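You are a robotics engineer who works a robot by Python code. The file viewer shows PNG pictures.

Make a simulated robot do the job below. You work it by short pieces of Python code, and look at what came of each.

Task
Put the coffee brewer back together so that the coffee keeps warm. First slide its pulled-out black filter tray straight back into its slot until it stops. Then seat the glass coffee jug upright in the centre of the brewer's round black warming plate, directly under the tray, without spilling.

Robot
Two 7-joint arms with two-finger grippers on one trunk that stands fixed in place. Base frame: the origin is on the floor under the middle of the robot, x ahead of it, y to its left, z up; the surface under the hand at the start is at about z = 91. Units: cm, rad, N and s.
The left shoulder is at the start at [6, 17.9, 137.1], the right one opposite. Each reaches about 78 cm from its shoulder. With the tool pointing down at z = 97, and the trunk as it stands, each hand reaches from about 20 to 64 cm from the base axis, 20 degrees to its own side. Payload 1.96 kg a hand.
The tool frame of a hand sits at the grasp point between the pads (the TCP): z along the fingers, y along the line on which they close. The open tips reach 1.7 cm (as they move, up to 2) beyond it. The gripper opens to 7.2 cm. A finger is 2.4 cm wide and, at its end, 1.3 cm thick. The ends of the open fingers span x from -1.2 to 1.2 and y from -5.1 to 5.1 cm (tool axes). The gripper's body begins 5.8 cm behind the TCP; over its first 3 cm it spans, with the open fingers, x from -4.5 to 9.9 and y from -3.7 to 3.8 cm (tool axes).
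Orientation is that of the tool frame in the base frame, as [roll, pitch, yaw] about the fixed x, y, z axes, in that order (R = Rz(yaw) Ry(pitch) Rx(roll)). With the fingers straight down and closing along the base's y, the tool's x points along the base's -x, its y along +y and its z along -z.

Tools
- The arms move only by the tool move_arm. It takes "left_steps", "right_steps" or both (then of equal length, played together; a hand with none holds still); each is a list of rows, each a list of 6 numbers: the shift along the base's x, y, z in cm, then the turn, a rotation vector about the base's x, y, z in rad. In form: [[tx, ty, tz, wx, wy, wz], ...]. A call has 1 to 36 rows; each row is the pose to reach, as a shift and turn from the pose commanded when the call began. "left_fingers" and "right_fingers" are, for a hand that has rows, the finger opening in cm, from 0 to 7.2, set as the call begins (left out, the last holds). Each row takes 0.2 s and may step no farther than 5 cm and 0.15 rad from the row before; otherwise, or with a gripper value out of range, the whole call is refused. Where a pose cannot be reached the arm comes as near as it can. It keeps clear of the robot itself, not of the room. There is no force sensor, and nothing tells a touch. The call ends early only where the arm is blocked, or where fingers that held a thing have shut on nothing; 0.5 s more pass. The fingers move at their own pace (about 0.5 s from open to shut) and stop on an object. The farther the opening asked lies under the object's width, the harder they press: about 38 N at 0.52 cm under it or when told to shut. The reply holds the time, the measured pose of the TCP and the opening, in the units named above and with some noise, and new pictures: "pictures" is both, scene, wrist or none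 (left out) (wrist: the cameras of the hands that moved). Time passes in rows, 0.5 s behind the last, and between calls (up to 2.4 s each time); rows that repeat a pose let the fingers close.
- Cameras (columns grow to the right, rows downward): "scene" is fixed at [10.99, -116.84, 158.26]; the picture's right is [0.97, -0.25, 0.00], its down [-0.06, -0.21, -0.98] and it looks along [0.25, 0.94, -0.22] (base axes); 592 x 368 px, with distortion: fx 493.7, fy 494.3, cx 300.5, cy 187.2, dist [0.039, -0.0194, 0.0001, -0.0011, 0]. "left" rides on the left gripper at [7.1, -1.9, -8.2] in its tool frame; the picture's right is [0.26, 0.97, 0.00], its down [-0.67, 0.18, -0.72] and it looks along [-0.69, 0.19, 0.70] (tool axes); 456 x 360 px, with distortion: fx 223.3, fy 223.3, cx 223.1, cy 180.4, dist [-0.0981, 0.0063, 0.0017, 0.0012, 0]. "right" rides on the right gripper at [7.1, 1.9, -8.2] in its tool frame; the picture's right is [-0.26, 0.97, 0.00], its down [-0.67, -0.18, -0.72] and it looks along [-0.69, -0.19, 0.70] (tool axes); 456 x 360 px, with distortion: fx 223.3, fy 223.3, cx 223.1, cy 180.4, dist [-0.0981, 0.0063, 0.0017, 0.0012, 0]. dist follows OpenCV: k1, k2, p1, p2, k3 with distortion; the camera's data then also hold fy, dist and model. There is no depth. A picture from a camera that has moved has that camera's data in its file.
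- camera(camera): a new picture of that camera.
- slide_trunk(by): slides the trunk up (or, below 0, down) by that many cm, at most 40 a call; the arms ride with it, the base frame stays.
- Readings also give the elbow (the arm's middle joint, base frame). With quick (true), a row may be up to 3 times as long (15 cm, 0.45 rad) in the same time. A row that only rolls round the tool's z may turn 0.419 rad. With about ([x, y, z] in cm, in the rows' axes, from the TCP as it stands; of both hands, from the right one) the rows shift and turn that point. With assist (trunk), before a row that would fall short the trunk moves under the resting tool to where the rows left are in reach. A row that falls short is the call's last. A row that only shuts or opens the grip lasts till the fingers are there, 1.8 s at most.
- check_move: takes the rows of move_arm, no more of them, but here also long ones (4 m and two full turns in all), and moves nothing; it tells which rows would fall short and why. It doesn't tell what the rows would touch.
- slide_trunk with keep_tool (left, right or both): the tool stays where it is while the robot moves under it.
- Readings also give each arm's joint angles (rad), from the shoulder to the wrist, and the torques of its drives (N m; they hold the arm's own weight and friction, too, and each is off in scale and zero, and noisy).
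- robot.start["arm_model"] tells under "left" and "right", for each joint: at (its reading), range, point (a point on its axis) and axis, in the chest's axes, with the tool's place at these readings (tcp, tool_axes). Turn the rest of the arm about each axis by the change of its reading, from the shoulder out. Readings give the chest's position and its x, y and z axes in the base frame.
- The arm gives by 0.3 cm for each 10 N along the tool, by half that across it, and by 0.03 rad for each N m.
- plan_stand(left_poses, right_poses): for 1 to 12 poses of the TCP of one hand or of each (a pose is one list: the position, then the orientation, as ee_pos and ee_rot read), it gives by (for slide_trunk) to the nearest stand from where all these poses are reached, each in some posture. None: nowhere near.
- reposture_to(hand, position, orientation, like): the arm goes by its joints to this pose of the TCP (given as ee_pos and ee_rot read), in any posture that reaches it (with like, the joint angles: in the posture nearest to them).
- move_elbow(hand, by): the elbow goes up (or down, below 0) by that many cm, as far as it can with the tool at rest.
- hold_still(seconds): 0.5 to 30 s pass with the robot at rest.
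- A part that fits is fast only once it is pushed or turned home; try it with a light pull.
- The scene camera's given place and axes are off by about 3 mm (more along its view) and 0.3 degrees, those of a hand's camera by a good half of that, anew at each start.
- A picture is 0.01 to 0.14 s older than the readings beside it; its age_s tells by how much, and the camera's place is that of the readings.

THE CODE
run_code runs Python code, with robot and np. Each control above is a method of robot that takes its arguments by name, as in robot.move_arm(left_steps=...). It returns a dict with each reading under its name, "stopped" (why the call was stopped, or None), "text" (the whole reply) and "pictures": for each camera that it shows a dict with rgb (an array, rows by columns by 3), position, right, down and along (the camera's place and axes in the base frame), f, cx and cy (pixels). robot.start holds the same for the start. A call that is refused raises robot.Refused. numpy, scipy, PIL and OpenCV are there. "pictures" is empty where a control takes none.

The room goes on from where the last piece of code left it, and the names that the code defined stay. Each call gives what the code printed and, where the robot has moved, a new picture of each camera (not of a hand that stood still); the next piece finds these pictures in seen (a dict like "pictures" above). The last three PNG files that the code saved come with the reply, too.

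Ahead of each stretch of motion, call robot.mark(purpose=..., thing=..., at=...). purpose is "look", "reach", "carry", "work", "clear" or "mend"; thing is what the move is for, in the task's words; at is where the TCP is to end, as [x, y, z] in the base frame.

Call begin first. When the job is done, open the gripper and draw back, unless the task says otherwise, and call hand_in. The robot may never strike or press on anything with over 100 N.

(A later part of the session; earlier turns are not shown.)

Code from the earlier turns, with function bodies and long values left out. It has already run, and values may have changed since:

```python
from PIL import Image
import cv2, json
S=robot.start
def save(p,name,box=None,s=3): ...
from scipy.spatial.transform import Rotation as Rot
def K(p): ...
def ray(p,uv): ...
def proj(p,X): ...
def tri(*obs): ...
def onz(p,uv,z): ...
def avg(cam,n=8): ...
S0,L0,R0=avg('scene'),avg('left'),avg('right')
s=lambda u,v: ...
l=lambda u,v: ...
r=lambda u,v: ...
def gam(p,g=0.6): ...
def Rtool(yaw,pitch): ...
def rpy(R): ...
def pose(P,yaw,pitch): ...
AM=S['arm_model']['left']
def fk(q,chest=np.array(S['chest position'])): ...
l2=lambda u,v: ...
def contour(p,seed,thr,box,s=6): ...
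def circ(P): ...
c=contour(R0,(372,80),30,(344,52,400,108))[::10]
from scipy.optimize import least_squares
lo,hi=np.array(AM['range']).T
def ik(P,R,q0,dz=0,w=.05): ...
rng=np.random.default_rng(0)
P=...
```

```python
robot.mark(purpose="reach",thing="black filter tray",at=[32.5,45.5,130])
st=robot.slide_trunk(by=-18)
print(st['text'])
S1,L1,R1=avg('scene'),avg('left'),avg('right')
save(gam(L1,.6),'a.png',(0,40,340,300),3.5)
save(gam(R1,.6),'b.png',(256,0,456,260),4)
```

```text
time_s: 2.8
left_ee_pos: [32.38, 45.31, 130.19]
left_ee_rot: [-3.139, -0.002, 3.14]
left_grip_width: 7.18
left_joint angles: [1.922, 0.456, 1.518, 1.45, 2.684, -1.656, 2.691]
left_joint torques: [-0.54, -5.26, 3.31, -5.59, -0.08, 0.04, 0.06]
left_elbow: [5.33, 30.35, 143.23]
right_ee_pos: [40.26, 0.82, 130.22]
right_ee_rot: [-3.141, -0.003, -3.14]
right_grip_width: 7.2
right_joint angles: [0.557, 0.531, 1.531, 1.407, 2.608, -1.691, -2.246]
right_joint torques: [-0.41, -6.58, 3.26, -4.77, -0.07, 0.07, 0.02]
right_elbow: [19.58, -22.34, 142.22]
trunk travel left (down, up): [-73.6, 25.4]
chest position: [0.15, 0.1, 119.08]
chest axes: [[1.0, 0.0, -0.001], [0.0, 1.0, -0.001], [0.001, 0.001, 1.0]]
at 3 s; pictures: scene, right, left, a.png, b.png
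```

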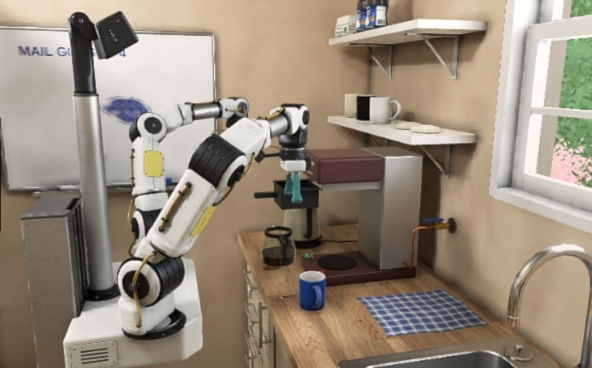

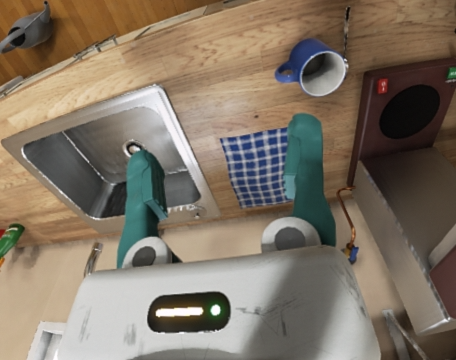

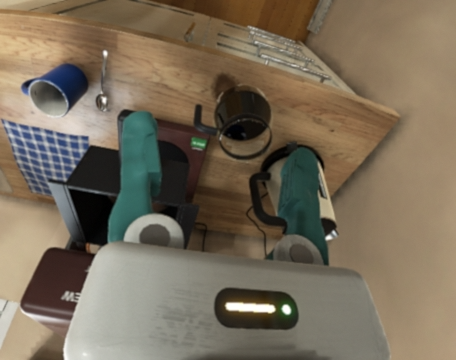

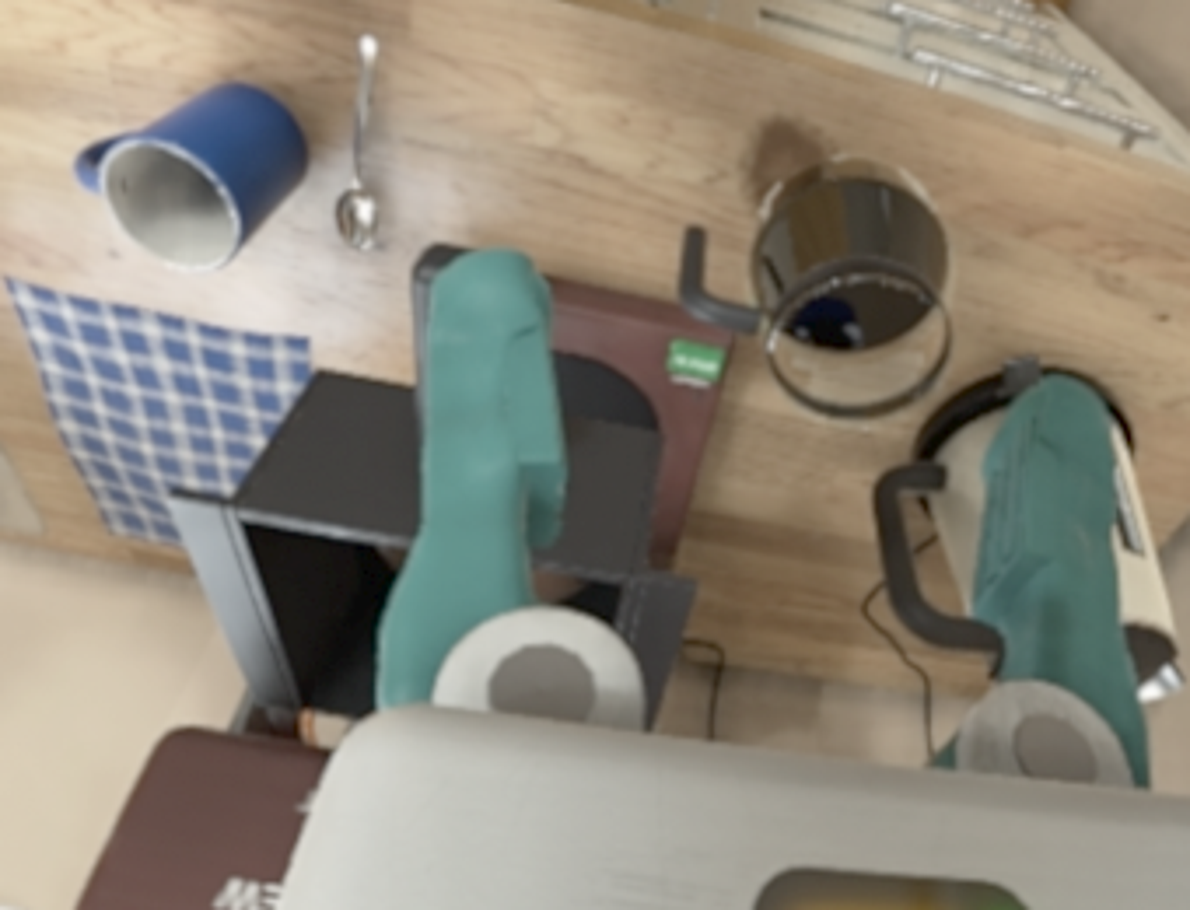

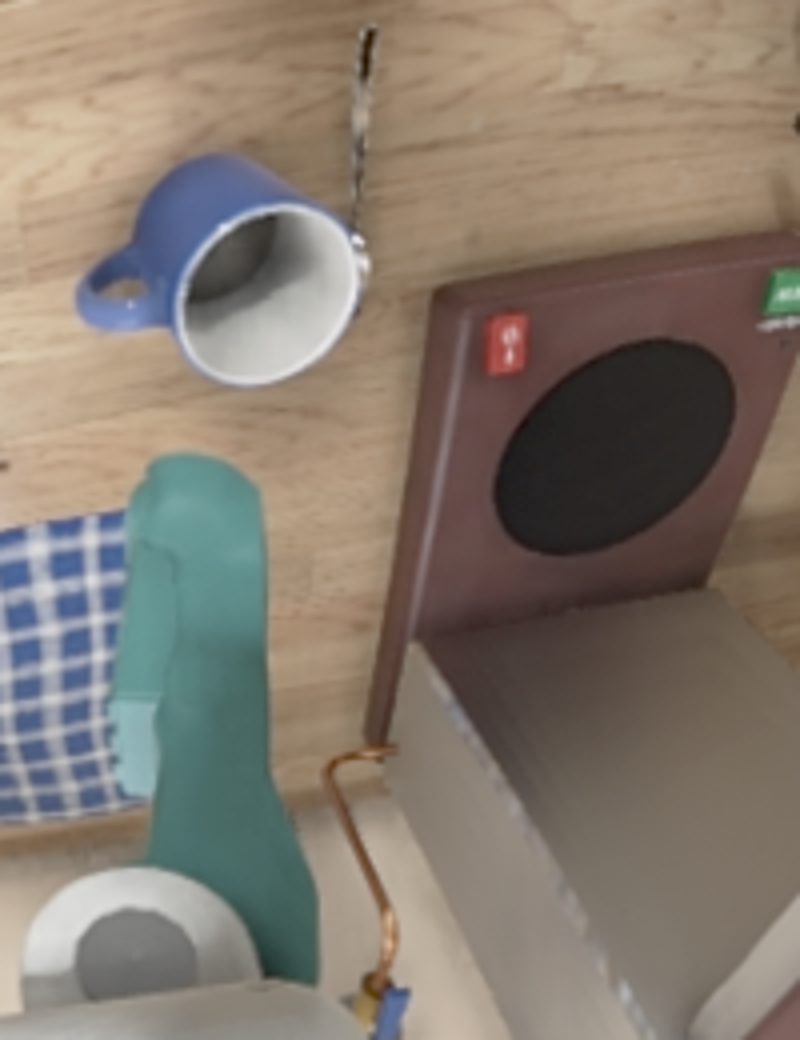

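```python
l1=lambda u,v:(L1,(u/3.5-.5,40+v/3.5-.5))
r1=lambda u,v:(R1,(256+u/4-.5,v/4-.5))
print('flange fr',tri(l2(83,433),l1(171,493)),'fl',tri(l2(860,590),l1(696,580)),'bot r',tri(l2(268,328),l1(316,372)))
print('green',tri(l2(832,493),l1(696,360)),'hend',tri(l2(828,240),l1(694,232),r(612,42)))
print('handle corner',tri(l2(478,95),l1(414,272)))
c=contour(R1,(410,110),30,(376,80,444,142))[::10]
for z in (94.6,95,95.4): print(z,circ(np.array([onz(R1,u,z) for u in c])))
def meas(n=10):
    rs=[robot.camera(camera='left') for _ in range(n)]
    if 'left_ee_pos' in rs[0]:
        return np.mean([x['left_ee_pos'] for x in rs],0),Rot.from_euler('xyz',[x['left_ee_rot'] for x in rs]).mean().as_matrix()
    print(rs[0].keys(),rs[0]['text']); print(np.array([x['pictures']['left']['position'] for x in rs]))
print(meas())
from scipy.spatial.transform import Slerp, RotationSpline
from scipy.interpolate import PchipInterpolator
cur=[np.array([32.45,45.38,130.05]),Rtool(180,90)]
def path(wps,n,start=None,ease=True):
    st_=start or cur
    Ps=np.array([st_[0]]+[w[0] for w in wps],float);Rs=Rot.from_matrix([st_[1]]+[w[1] for w in wps])
    d=[max(np.linalg.norm(Ps[i+1]-Ps[i]),25*(Rs[i+1]*Rs[i].inv()).magnitude(),1e-3) for i in range(len(wps))]
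    t=np.r_[0,np.cumsum(d)]/np.sum(d);t[-1]=1
    v=np.ones(n)
    if ease:
        k=np.arange(n)+.5;m=max(1,n/4);v=np.minimum(1,np.minimum(k/m,(n-k)/m))
    u=np.clip(np.cumsum(v)/v.sum(),0,1)
    return PchipInterpolator(t,Ps)(u),Slerp(t,Rs)(u).as_matrix()
def rows(P,R): return [[float(x) for x in np.r_[p-cur[0],Rot.from_matrix(r_@cur[1].T).as_rotvec()]] for p,r_ in zip(P,R)]
def check(wps): print(robot.check_move(left_steps=rows([np.array(w[0]) for w in wps],[w[1] for w in wps]))['text'])
def go(wps,n,f=None,ease=True,**kw):
    global st
    P,R=path(wps,n,ease=ease)
    if f is not None: kw['left_fingers']=f
    st=robot.move_arm(left_steps=rows(P,R),**kw)
    cur[0],cur[1]=P[-1],R[-1]
    e=Rot.from_matrix(Rot.from_euler('xyz',st['left_ee_rot']).as_matrix()@cur[1].T).as_rotvec()
    print('stopped',st['stopped'],'cmd',cur[0],'meas',st['left_ee_pos'],'rot err',np.degrees(e),'grip',st['left_grip_width'],'\n q',st['left_joint angles'],'tau',st['left_joint torques'],'elbow',st['left_elbow'],'chest',st['chest position'])
    if st['stopped']: print(st['text'])
    return st
RT=Rtool(180,128)
check([([34,38.1,125],RT),([38.3,38.1,120.8],RT),([46,38.1,120.8],RT),([54,38.1,120.8],RT),([47,38.1,122],RT),([42,38,118],Rtool(130,70)),([45,38,108],Rtool(90,35)),([47.8,40,102],Rtool(90,22)),([47.8,44.5,100],Rtool(90,22)),([47.8,44.5,107],Rtool(90,22)),([48,34,107],Rtool(65,22)),([58.5,31,107],Rtool(45,22)),([58.5,31,104],Rtool(45,22))])
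```

```text
flange fr (array([ 44.79,  30.13, 123.29]), [0.03, 0.03]) fl (array([ 44.59,  45.88, 123.19]), [0.06, 0.06]) bot r (array([ 44.86,  31.88, 116.93]), [0.09, 0.09])
green (array([57.1 , 45.99, 95.05]), [0.12, 0.12]) hend (array([48.38, 44.02, 94.17]), [0.06, 0.04, 0.04])
handle corner (array([ 37.59,  36.8 , 120.36]), [0.04, 0.04])
94.6 (array([66.25, 37.99]), np.float64(7.11), np.float64(0.08))
95 (array([65.95, 37.67]), np.float64(7.05), np.float64(0.08))
95.4 (array([65.65, 37.35]), np.float64(6.98), np.float64(0.08))
dict_keys(['stopped', 'text', 'taken', 'pictures']) taken
[[ 25.41  43.41 138.14]
 [ 25.41  43.41 138.14]
 [ 25.41  43.41 138.14]
 [ 25.41  43.41 138.14]
 [ 25.41  43.41 138.14]
 [ 25.41  43.41 138.14]
 [ 25.41  43.41 138.14]
 [ 25.41  43.41 138.14]
 [ 25.41  43.41 138.14]
 [ 25.41  43.41 138.14]]
None
left hand would fall short: row 1, 2 (row 1: joint 1, 7 at its end (1 is at the shoulder); short by 3.6 cm and 0.279 rad; another posture of the arm reaches the last pose; with assist the robot looks for a place from which the rows are in reach)
at 3 s; pictures: scene
```

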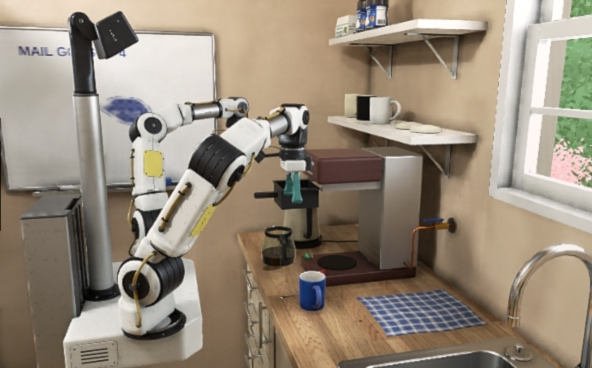

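```python
def Rpush(yaw,tilt): return Rot.from_euler('y',-tilt,degrees=True).as_matrix()@Rtool(yaw,90)
for yaw,tilt in [(180,15),(180,20),(170,18),(90,20)]:
    RT=Rpush(yaw,tilt);print(yaw,tilt)
    check([([33.3,39.5,124],RT),([34,38.1,120.8],RT),([46,38.1,120.8],RT),([52,38.1,120.8],RT),([46,38.1,120.8],RT),([42,38,116],Rtool(130,70)),([45,38,108],Rtool(90,35)),([47.8,40,102],Rtool(90,22)),([47.8,44.5,100],Rtool(90,22)),([47.8,44.5,107],Rtool(90,22)),([48,34,107],Rtool(65,22)),([58.5,31,107],Rtool(45,22)),([58.5,31,104],Rtool(45,22))])
def ony(p,uv,y):
    o,d=ray(p,uv);return (o+d*(y-o[1])/d[1]).round(2)
def onx(p,uv,x):
    o,d=ray(p,uv);return (o+d*(x-o[0])/d[0]).round(2)
s2=lambda u,v:(S0,(245+u/11-.5,160+v/11-.5))
print(ony(*s2(102,365),39.2),ony(*s2(112,420),37),ony(*s2(405,548),31.8),ony(*s2(812,520),31.8),ony(*s2(855,340),29.5))
print('rail end',ony(*s(755,290),29.5))
```

```text
180 15
every row is in reach
180 20
left hand would fall short: row 1, 2 (row 1: joint 1, 7 at its end (1 is at the shoulder); short by 1.0 cm and 0.035 rad; another posture of the arm reaches the last pose; with assist the robot looks for a place from which the rows are in reach)
170 18
every row is in reach
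90 20
every row is in reach
[ 36.31  39.2  121.4 ] [ 36.22  37.   120.25] [ 43.85  31.8  117.19] [ 56.16  31.8  117.19] [ 56.72  29.5  123.12]
rail end [ 76.72  29.5  122.93]
at 3 s; pictures: scene
```

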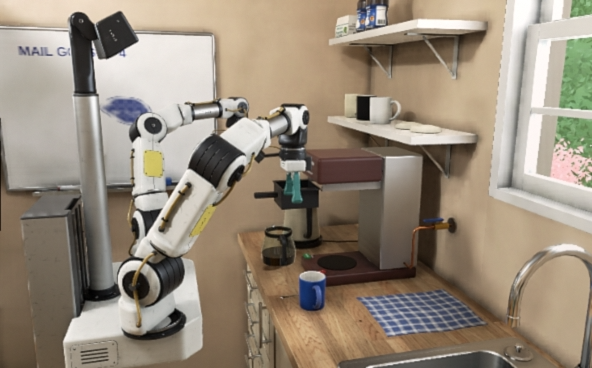

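```python
RT=Rpush(180,15)
robot.mark(purpose="reach",thing="black filter tray",at=[34.0,38.0,120.8])
go([([33.2,39.8,124.2],Rpush(180,11)),([34.0,38.0,120.8],RT)],8,f=0)
S2,L2=avg('scene'),avg('left')
save(gam(L2,.6),'a.png',None,2.5)
save(gam(S2,.7),'b.png',(215,130,345,230),8)
```

```text
stopped None cmd [ 34.   38.  120.8] meas [34.16, 38.05, 121.01] rot err [-0.36  0.16 -0.36] grip 0.02 
 q [2.25, 0.695, 1.943, 2.035, 2.532, -1.178, 3.019] tau [0.46, -3.21, 4.91, -5.8, 0.06, 0.18, -0.02] elbow [-1.71, 32.72, 140.48] chest [0.14, 0.09, 119.11]
at 5 s; pictures: scene, left, a.png, b.png
```

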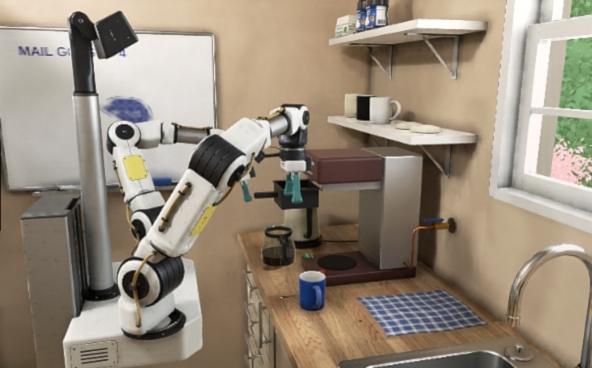

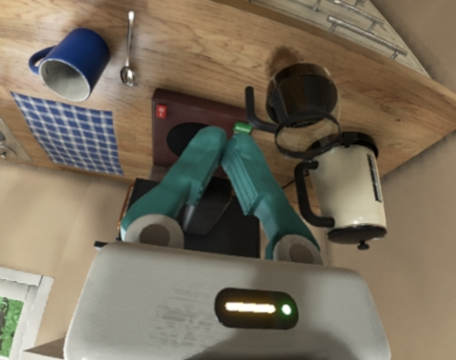

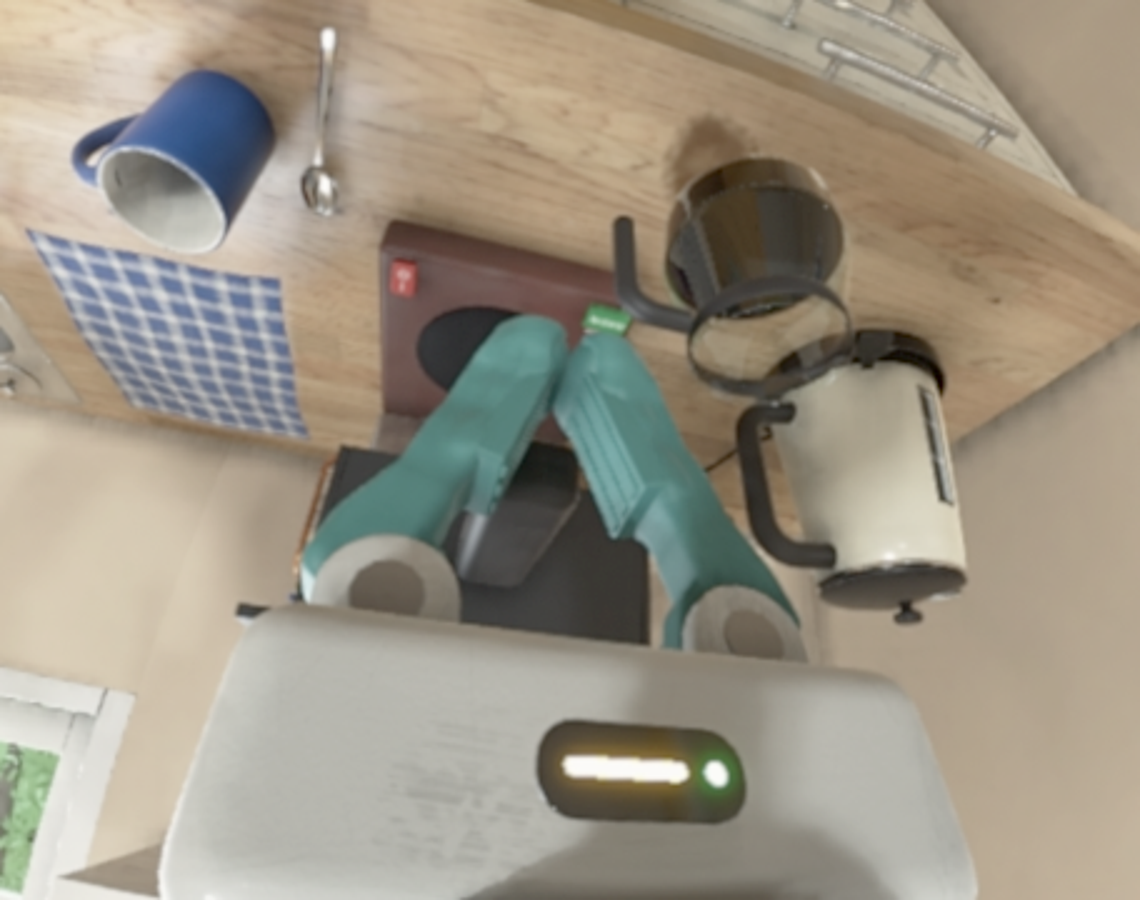

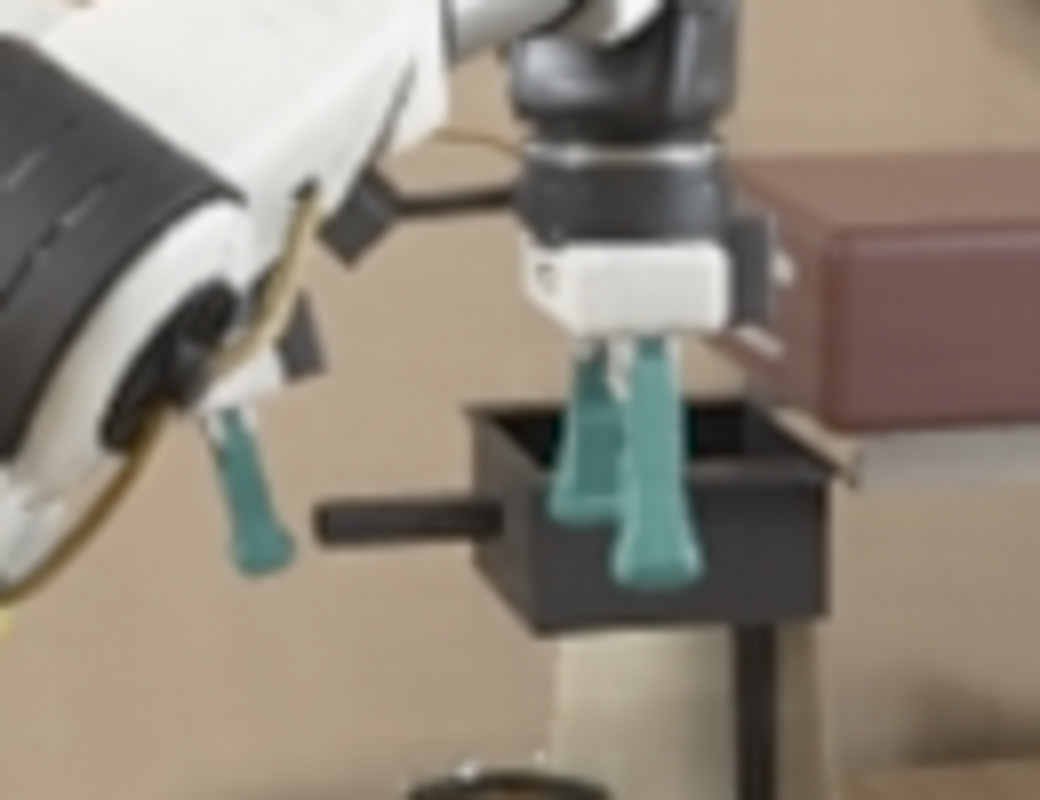

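```python
l3=lambda u,v:(L2,(u/2.5-.5,v/2.5-.5))
print('bot r',tri(l2(268,328),l1(316,372),l3(340,446)),'flange',tri(l2(83,433),l1(171,493),l3(236,612)))
print('root',onx(*l3(455,578),44.6),onx(*l3(518,587),44.6),'left wall',onx(*l3(648,600),44.6),'right wall',onx(*l3(322,520),44.6))
print('tip left',onx(*l3(580,495),37.3))
print('green',tri(l2(832,493),l1(696,360),l3(607,320)),'hend',tri(l2(828,240),l1(694,232),l3(623,223)))
print('red',tri(l3(403,278),r1(507,344),r(386,230)))
save(gam(L2,.6),'a.png',(110,110,330,270),5)
save(gam(R1,.6),'b.png',(105,100,345,280),5)
save(gam(L2,.6),'c.png',(235,50,350,170),9)
```

```text
bot r (array([ 44.85,  31.88, 116.94]), [0.09, 0.09, 0.0]) flange (array([ 44.6 ,  30.26, 123.53]), [0.05, 0.09, 0.04])
root [ 44.6   36.98 121.35] [ 44.6   39.22 121.34] left wall [ 44.6   44.15 121.14] right wall [ 44.6   32.09 120.05]
tip left [ 37.3   39.37 120.98]
green (array([56.97, 45.98, 95.28]), [0.12, 0.12, 0.02]) hend (array([47.87, 44.02, 95.3 ]), [0.05, 0.07, 0.03])
red (array([57.5 , 29.68, 95.22]), [0.06, 0.06, 0.1])
at 5 s; pictures: a.png, b.png, c.png
```

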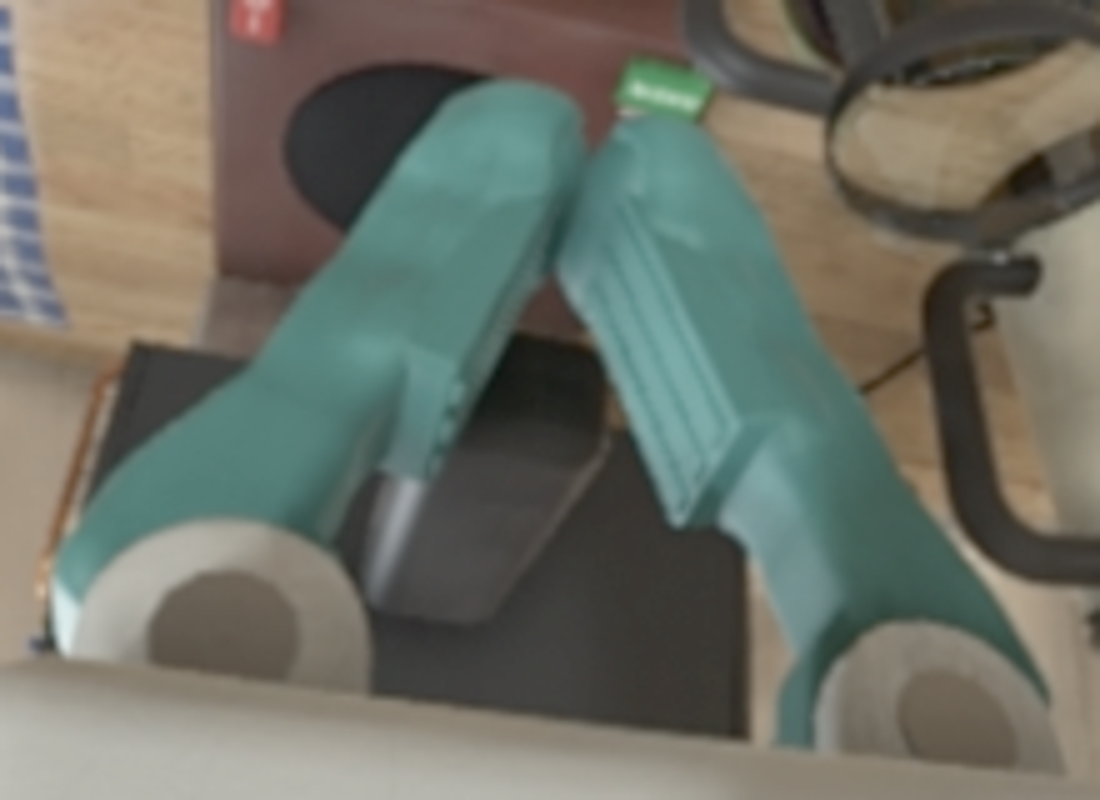

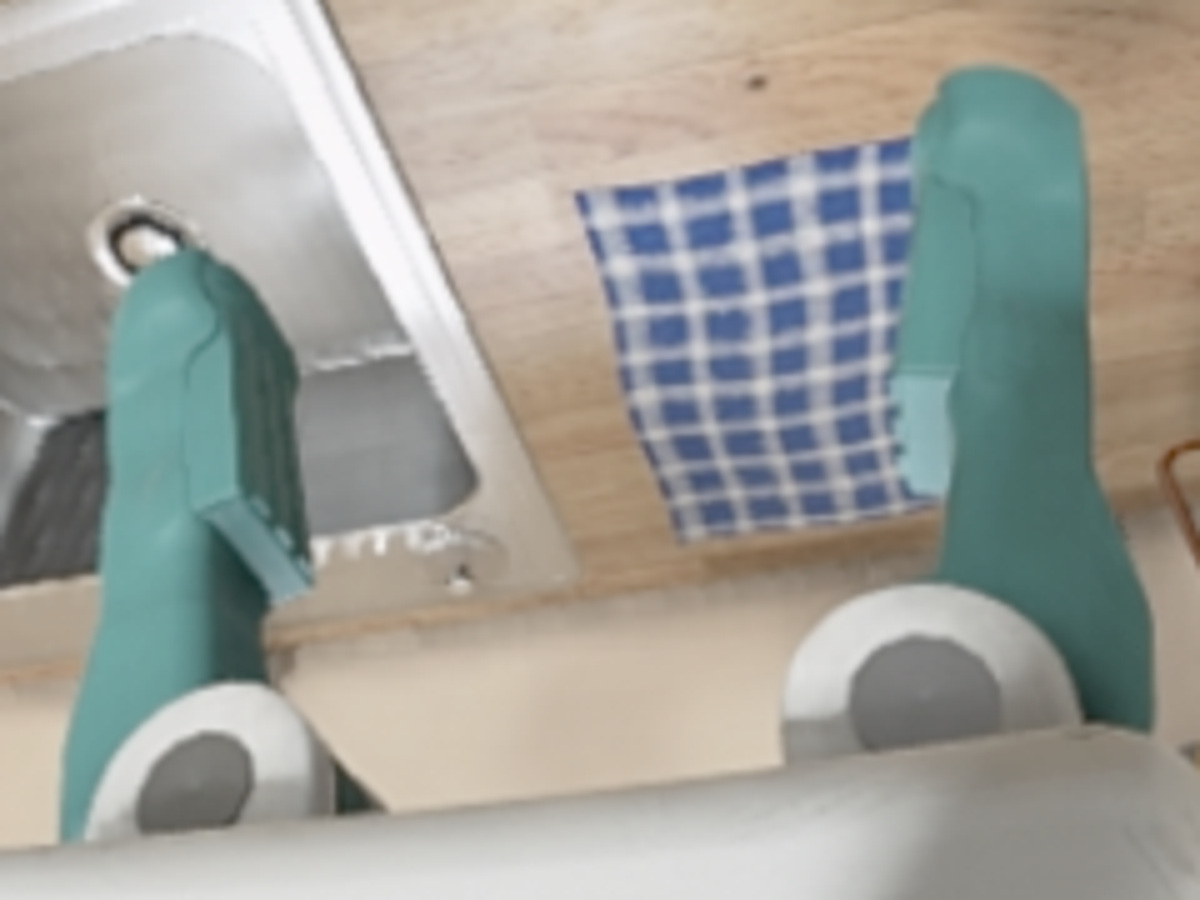

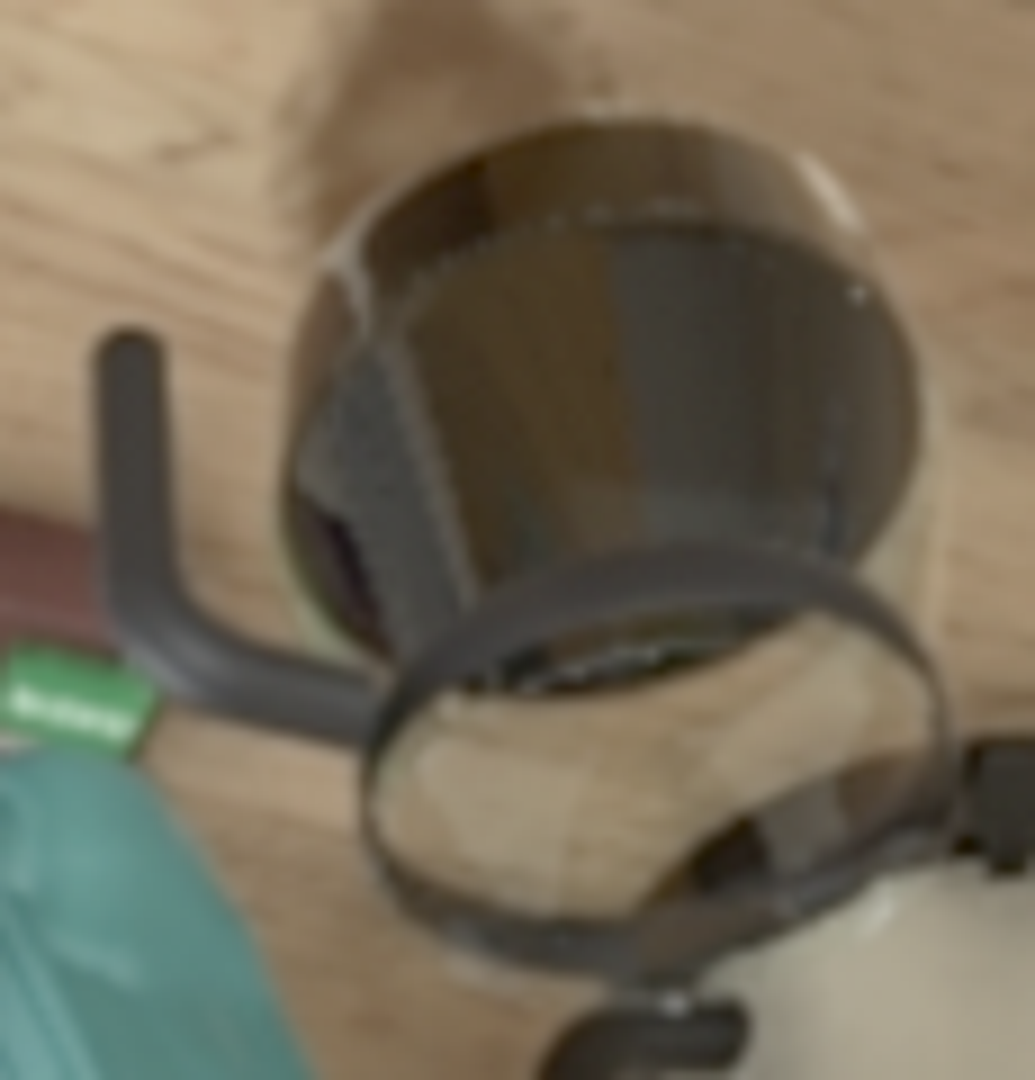

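```python
robot.mark(purpose="work",thing="black filter tray",at=[49.4,38.05,121.4])
n=18
k=np.arange(n)+.5;v=np.minimum(1,np.minimum((k+1)/6,(n-k+.5)/5));u=np.cumsum(v)/v.sum()
P=np.array([[34+15.4*a,38.05,min(121.4,120.8+15.4*a*.8)] for a in u]);R=np.array([Rpush(180,15+5*a) for a in u])
def play(P,R,f=None,**kw):
    global st
    if f is not None: kw['left_fingers']=f
    st=robot.move_arm(left_steps=rows(P,R),**kw)
    cur[0],cur[1]=np.array(P[-1],float),R[-1]
    e=Rot.from_matrix(Rot.from_euler('xyz',st['left_ee_rot']).as_matrix()@cur[1].T).as_rotvec()
    print('stopped',st['stopped'],'cmd',cur[0],'meas',st['left_ee_pos'],'rot err',np.degrees(e),'grip',st['left_grip_width'],'\n q',st['left_joint angles'],'tau',st['left_joint torques'],'elbow',st['left_elbow'],'chest',st['chest position'])
    if st['stopped']: print(st['text'])
play(P,R)
S3,L3=avg('scene'),avg('left')
save(gam(L3,.6),'a.png',None,2.5)
save(gam(S3,.7),'b.png',(270,130,400,230),8)
```

```text
stopped None cmd [ 49.4   38.05 121.4 ] meas [49.17, 37.85, 121.61] rot err [ 0.14 -0.11  0.02] grip 0.02 
 q [1.419, 0.559, 1.258, 1.569, 2.649, -1.058, 3.011] tau [-0.2, -7.47, 4.46, -6.16, 0.02, 0.31, 0.01] elbow [11.58, 32.57, 141.45] chest [0.21, 0.09, 119.09]
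at 10 s; pictures: scene, left, a.png, b.png
```

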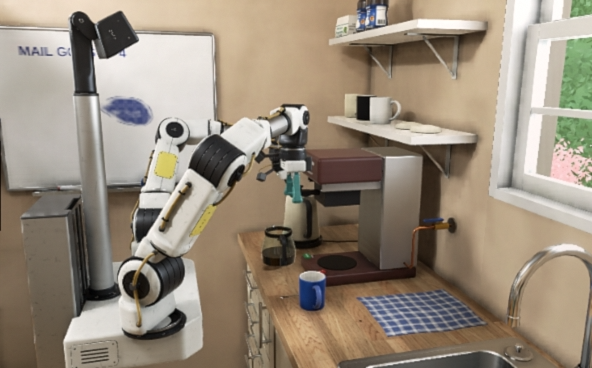

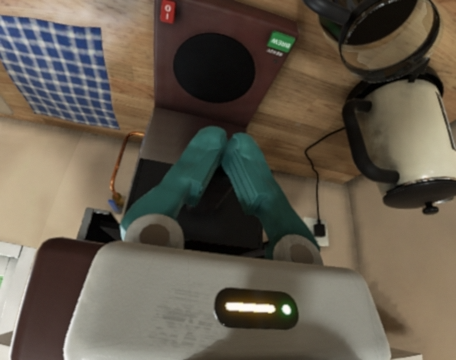

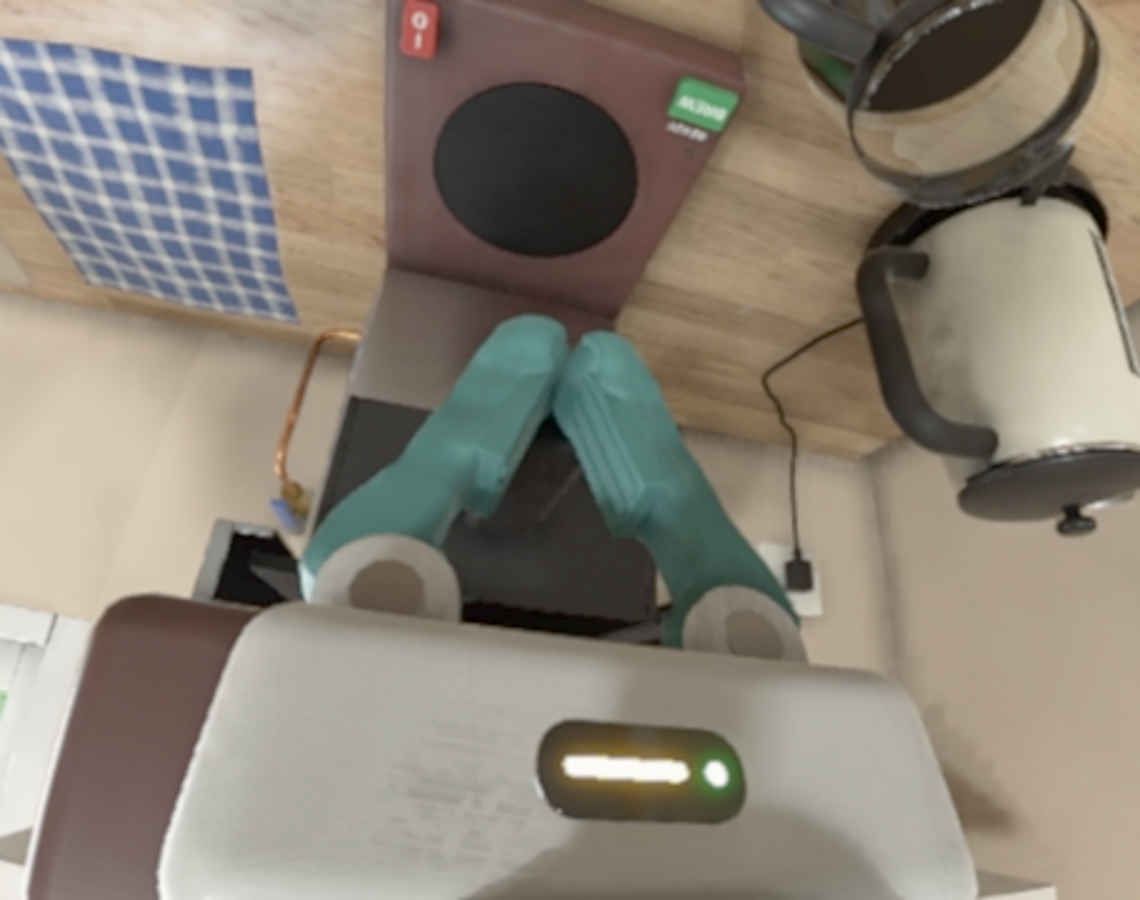

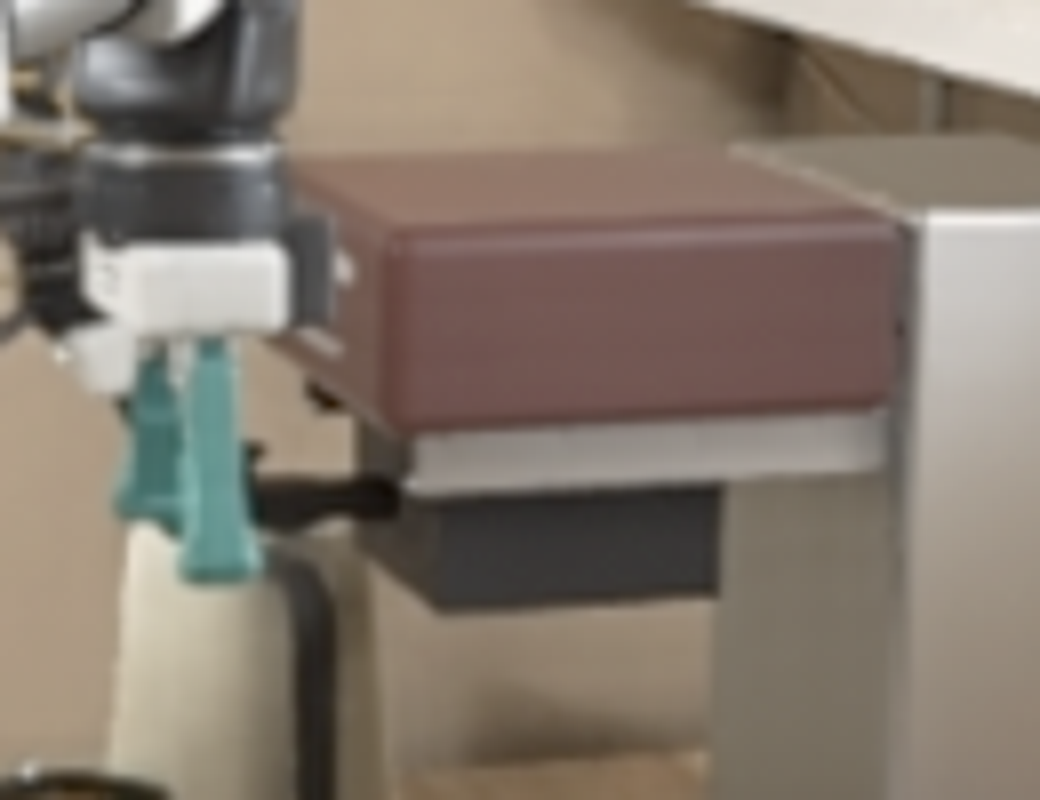

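```python
def edge(p,v0=194,v1=202,u0=354,u1=374):
    g=p['rgb'][v0:v1,u0:u1].astype(float).mean((0,2));m=(g[:2].mean()+g[-2:].mean())/2
    i=np.argmax(g>m);u=u0+i-1+(m-g[i-1])/(g[i]-g[i-1]);return ony(p,(u,(v0+v1-1)/2),31.9)
print('rear edge',edge(S3),'front',ony(S3,(270+437/8-.5,130+612/8-.5),31.9))
c=contour(S0,(337,262),42,(312,250,364,275))[::8]
for z in (94.8,95,95.3): print('scene',z,circ(np.array([onz(S0,u,z) for u in c])))
print(L3['rgb'][66,165:265:4,0])
g=dict(L3);x=L3['rgb'].astype(int);g['rgb']=np.repeat(np.clip(2*x[...,0]-2*x[...,1]+20,0,255).astype(np.uint8)[...,None],3,2)
print(g['rgb'][66,165:265:4,0])
c=contour(g,(214,66),36,(168,28,262,108))[::10]
for z in (94.6,95,95.4): print(z,circ(np.array([onz(L3,u,z) for u in c])))
```

```text
rear edge [ 70.44  31.9  119.38] front [ 58.17  31.9  117.29]
scene 94.8 (array([65.17, 38.56]), np.float64(7.33), np.float64(0.17))
scene 95 (array([65.  , 38.06]), np.float64(7.31), np.float64(0.17))
scene 95.3 (array([64.75, 37.33]), np.float64(7.27), np.float64(0.17))
[65 64 33 20 19 18 18 16 15 15 14 13 12 12 12 12 11 11 10 10 10 10 12 55 57]
[62 58 36 20 18 18 20 18 20 20 20 22 20 22 22 20 20 22 20 22 22 24 28 66 68]
94.6 (array([66.27, 37.88]), np.float64(7.02), np.float64(0.06))
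95 (array([65.94, 37.86]), np.float64(6.93), np.float64(0.06))
95.4 (array([65.61, 37.84]), np.float64(6.84), np.float64(0.06))
at 10 s; pictures: none, as the robot has not moved
```

```python
robot.mark(purpose="work",thing="black filter tray",at=[50.6,38.05,121.4])
go([([50.6,38.05,121.4],cur[1])],3,ease=False)
S4,L4=avg('scene'),avg('left')
print('rear edge',edge(S4))
save(gam(S4,.7),'b.png',(270,130,400,230),8)
```

```text
stopped None cmd [ 50.6   38.05 121.4 ] meas [49.97, 37.82, 121.55] rot err [-0.03  0.06  0.08] grip 0.02 
 q [1.335, 0.567, 1.189, 1.518, 2.658, -1.072, 3.007] tau [-1.24, -9.25, 6.01, -7.5, 0.31, 1.99, -0.02] elbow [12.83, 32.07, 141.46] chest [-0.04, -0.04, 119.12]
rear edge [ 71.11  31.9  119.34]
at 11 s; pictures: scene, left, b.png
```

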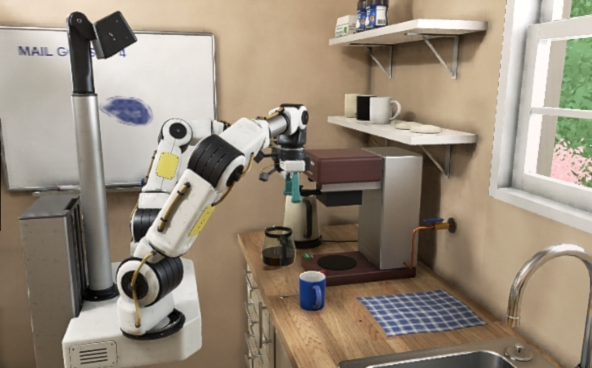

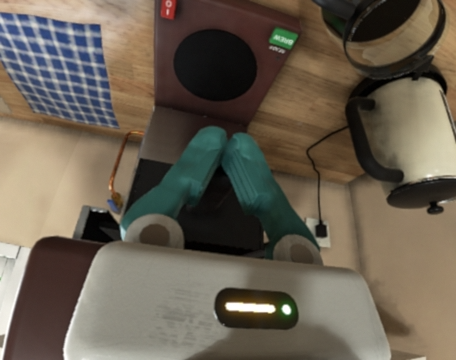

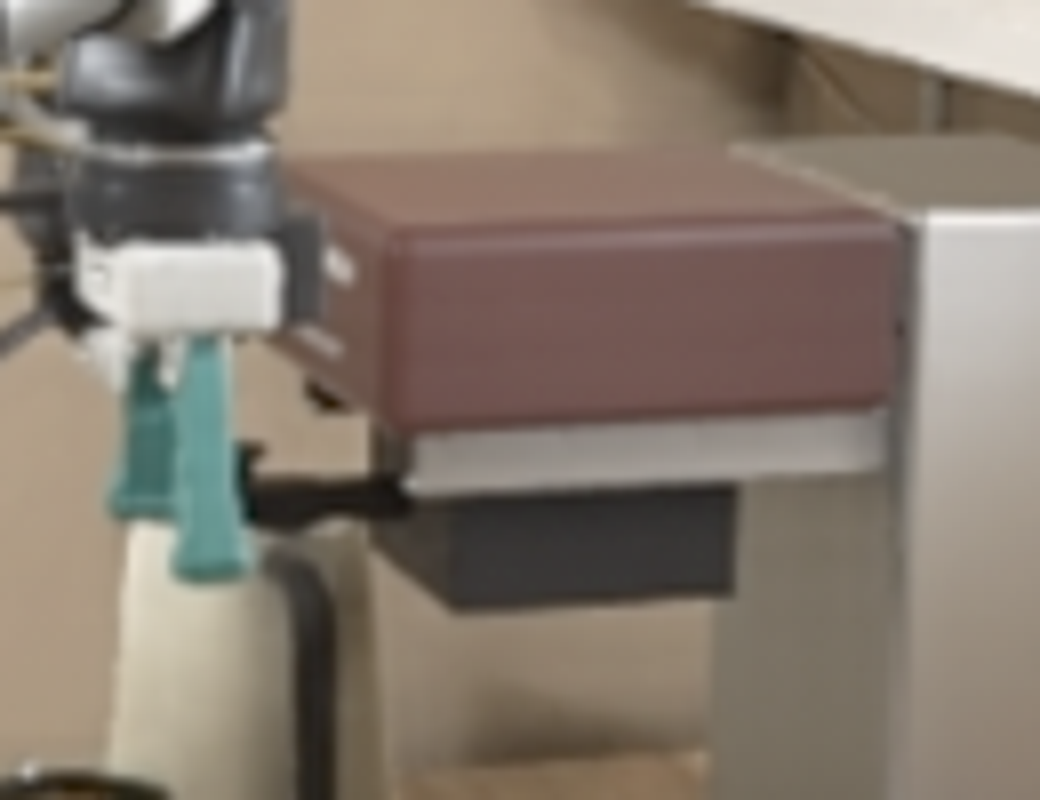

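```python
# finger pad geometry in the tool frame
TC=dict(L2);TC.update(position=np.array([7.1,-1.9,-8.2]),right=np.array([.259,.966,0]),down=np.array([-.674,.181,-.716]),along=np.array([-.692,.185,.698]))
def sym(a,b):
    f=lambda x:np.r_[proj(TC,[x[0],x[1],x[2]])[0]-a,proj(TC,[-x[0],x[1],x[2]])[0]-b]
    z=least_squares(f,[1,1,0]);return z.x,z.fun
cv=lambda u,v:np.array([110+u/5-.5,110+v/5-.5])
print('pad rear',sym(cv(745,420),cv(675,525)));print('pad front',sym(cv(618,165),cv(555,265)))
print('tcp px',(proj(TC,[[1,0,0],[-1,0,0],[1,0,1.5],[-1,0,1.5]])-110+.5)*5)
def jugmodel(c,ang=-90,z0=91,d=9.65):
    t=np.linspace(0,2*np.pi,60);u=np.array([np.cos(np.radians(ang)),np.sin(np.radians(ang))])
    C=lambda r_,z:np.c_[c[0]+r_*np.cos(t),c[1]+r_*np.sin(t),np.full(60,z0+z)]
    H=np.array([[*(np.array(c)+u*a),z0+z] for a,z in [(4.7,11.3),(d-2,11.3),(d-.6,10.7),(d,9.3),(d,8),(d,4)]])
    return [C(4.7,12.4),C(5.3,0),C(6,4),H]
def over(p,lines,box,s,g=.6):
    im=np.array(Image.fromarray(gam(p,g)).crop(box).resize((int((box[2]-box[0])*s),int((box[3]-box[1])*s)),Image.BICUBIC))
    for L in lines:
        q=((proj(p,L)-box[:2]+.5)*s).astype(np.int32)
        cv2.polylines(im,[q],False,(0,255,255),1)
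        if len(L)<10:
            for a in q: cv2.circle(im,tuple(int(v) for v in a),2,(255,0,0),-1)
    return im
J=jugmodel((47.8,53.7),-89)
Image.fromarray(np.vstack([np.hstack([over(L0,J,(190,45,270,125),7.5),over(L1,J,(185,70,285,170),6)]),np.hstack([over(L2,J,(232,50,352,170),5),over(L3,J,(296,0,446,150),4)])])).save('a.png')
for dz in (-18,-28):
  for P,y,p in [([47.9,44.1,99],0,0),([65.9,28.1,103],0,0)]:
    print('dz',dz,P)
    for k in range(12):
        q,e,pts=ik(np.array(P),Rtool(y,p),rng.uniform(lo,hi) if k else np.array(st['left_joint angles']),dz)
        if e<.1: print('  ',k,q,pts[3],pts[5])
```

```text
pad rear (array([ 0.79,  1.27, -2.19]), array([-0.65, -0.38,  0.73,  0.42]))
pad front (array([0.76, 0.2 , 1.03]), array([-2.31, -0.83,  2.52,  0.9 ]))
tcp px [[595.67 201.36]
 [542.91 348.01]
 [593.08 110.85]
 [545.01 254.46]]
dz -18 [47.9, 44.1, 99]
   0 [ 1.58  1.35  0.75  1.87 -1.32 -0.86  2.97] [  8.1   44.72 122.47] [29.1  44.1  98.99]
   1 [ 1.52  1.3   0.68  1.87  1.87  0.93 -0.15] [  9.56  44.37 123.7 ] [29.1  44.1  98.99]
   2 [ 1.58  1.35  0.75  1.87 -1.32 -0.86  2.97] [  8.1   44.72 122.47] [29.1  44.1  98.99]
   3 [ 0.18  1.3  -0.68  1.87 -0.31 -1.76 -2.51] [ 31.84  24.71 123.66] [29.1  44.11 98.99]
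   4 [ 1.52  1.3   0.68  1.87  1.87  0.93 -0.15] [  9.56  44.37 123.7 ] [29.1  44.1  98.99]
   5 [ 0.33  1.2  -0.52  1.87 -0.48 -1.7  -2.66] [ 30.13  28.06 126.08] [29.1  44.11 98.99]
   6 [-0.35  2.09 -1.24  1.87  0.59 -1.65 -1.69] [ 28.54  13.13 104.71] [29.1  44.1  98.99]
   7 [-0.23  1.83 -1.11  1.87  0.33 -1.76 -1.92] [ 31.67  14.99 110.75] [29.1  44.1  98.99]
   9 [-0.21  1.79 -1.09  1.87  0.29 -1.77 -1.96] [ 31.99  15.42 111.69] [29.1  44.1  98.99]
   10 [-0.47  2.47 -1.41  1.87  0.88 -1.41 -1.44] [22.02 13.44 97.59] [29.1  44.1  98.99]
   11 [ 2.08  2.19  1.29  1.87 -0.23  0.12  1.13] [ -1.62  38.17 102.68] [29.1  44.11 98.99]
dz -18 [65.9, 28.1, 103]
   0 [ 0.59  1.12  0.42  1.62 -0.43 -1.02  2.97] [ 28.07  30.89 127.94] [ 47.1   28.11 102.99]
   1 [ 0.13  1.06 -0.13  1.62 -0.22 -1.14 -2.93] [ 30.88  21.65 129.21] [ 47.1   28.11 102.99]
   3 [ 0.59  1.12  0.42  1.62 -0.43 -1.02  2.97] [ 28.07  30.89 127.94] [ 47.1   28.11 102.99]
   5 [-0.65  1.76 -1.25  1.62  0.39 -1.05 -1.92] [ 28.84   4.47 113.02] [ 47.1   28.1  102.99]
   6 [-0.43  1.36 -0.86  1.62  0.13 -1.16 -2.36] [ 31.45   9.1  122.65] [ 47.1   28.1  102.99]
   7 [-0.68  2.42 -1.82  1.62 -2.5   0.76  1.86] [22.43  8.85 99.4 ] [ 47.1   28.11 102.99]
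   8 [-0.71  2.29 -1.68  1.62 -2.53  0.83  1.73] [ 23.8    6.95 101.69] [ 47.1   28.11 102.99]
   11 [-0.68  1.84 -1.32  1.62  0.43 -1.02 -1.84] [ 28.13   4.29 111.08] [ 47.1   28.1  102.99]
dz -28 [47.9, 44.1, 99]
   0 [ 1.8   1.22  1.05  2.05 -1.26 -0.62  2.97] [  3.02  43.78 116.65] [29.1  44.1  98.99]
   2 [-0.36  2.06 -1.48  2.04  0.49 -1.67 -1.43] [29.3  12.73 96.13] [29.1  44.1  98.99]
   4 [ 0.28  0.86 -0.61  2.05 -0.63 -1.58 -2.59] [ 26.74  25.91 124.6 ] [29.1  44.11 98.99]
   5 [ 1.98  2.68  1.84  2.04  1.24 -0.67 -0.59] [ 3.87 31.04 85.4 ] [29.1  44.1  98.99]
   6 [1.53 0.93 0.74 2.04 2.01 0.93 0.01] [  9.19  40.85 123.19] [29.1  44.1  98.99]
   7 [ 1.8   1.22  1.05  2.05 -1.26 -0.62  2.97] [  3.01  43.78 116.65] [29.1  44.1  98.99]
   9 [ 1.98  2.68  1.84  2.04  1.24 -0.67 -0.59] [ 3.87 31.04 85.4 ] [29.1  44.1  98.99]
   10 [ 0.2   0.9  -0.7   2.05 -0.57 -1.62 -2.53] [ 27.85  24.59 123.69] [29.1  44.1  98.99]
   11 [ 1.8   1.22  1.05  2.05 -1.26 -0.62  2.97] [  3.01  43.78 116.65] [29.1  44.1  98.99]
dz -28 [65.9, 28.1, 103]
   0 [ 0.87  0.97  0.79  1.75 -0.4  -0.8   2.77] [ 23.05  34.24 122.39] [ 47.1   28.11 102.99]
   2 [-0.24  2.59 -2.54  1.75  0.4  -0.78 -0.61] [22.53 15.73 87.64] [ 47.1   28.1  102.99]
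   3 [ 0.69  0.85  0.55  1.75 -0.37 -0.86  2.97] [ 24.3   30.52 124.6 ] [ 47.1   28.1  102.99]
   4 [ 0.69  0.85  0.55  1.75 -0.37 -0.86  2.97] [ 24.3   30.52 124.6 ] [ 47.1   28.11 102.99]
   5 [ 1.18  1.54  1.37  1.75  2.83  0.59 -1.21] [ 19.28  41.51 109.18] [ 47.1   28.1  102.99]
   6 [-0.66  2.18 -1.86  1.75  0.33 -0.93 -1.14] [25.84  6.51 94.4 ] [ 47.1   28.1  102.99]
   8 [ 0.82  0.93  0.73  1.75 -0.39 -0.82  2.82] [ 23.38  33.31 123.06] [ 47.1   28.11 102.99]
   9 [ 1.19  2.02  1.72  1.75 -0.04 -0.51  1.13] [18.13 39.34 97.8 ] [ 47.1   28.1  102.99]
   10 [ 1.21  1.83  1.58  1.75 -0.16 -0.53  1.46] [ 18.37  40.99 102.16] [ 47.1   28.11 102.99]
   11 [ 0.69  0.85  0.55  1.75 -0.37 -0.86  2.97] [ 24.3   30.52 124.6 ] [ 47.1   28.1  102.99]
at 11 s; pictures: a.png
```

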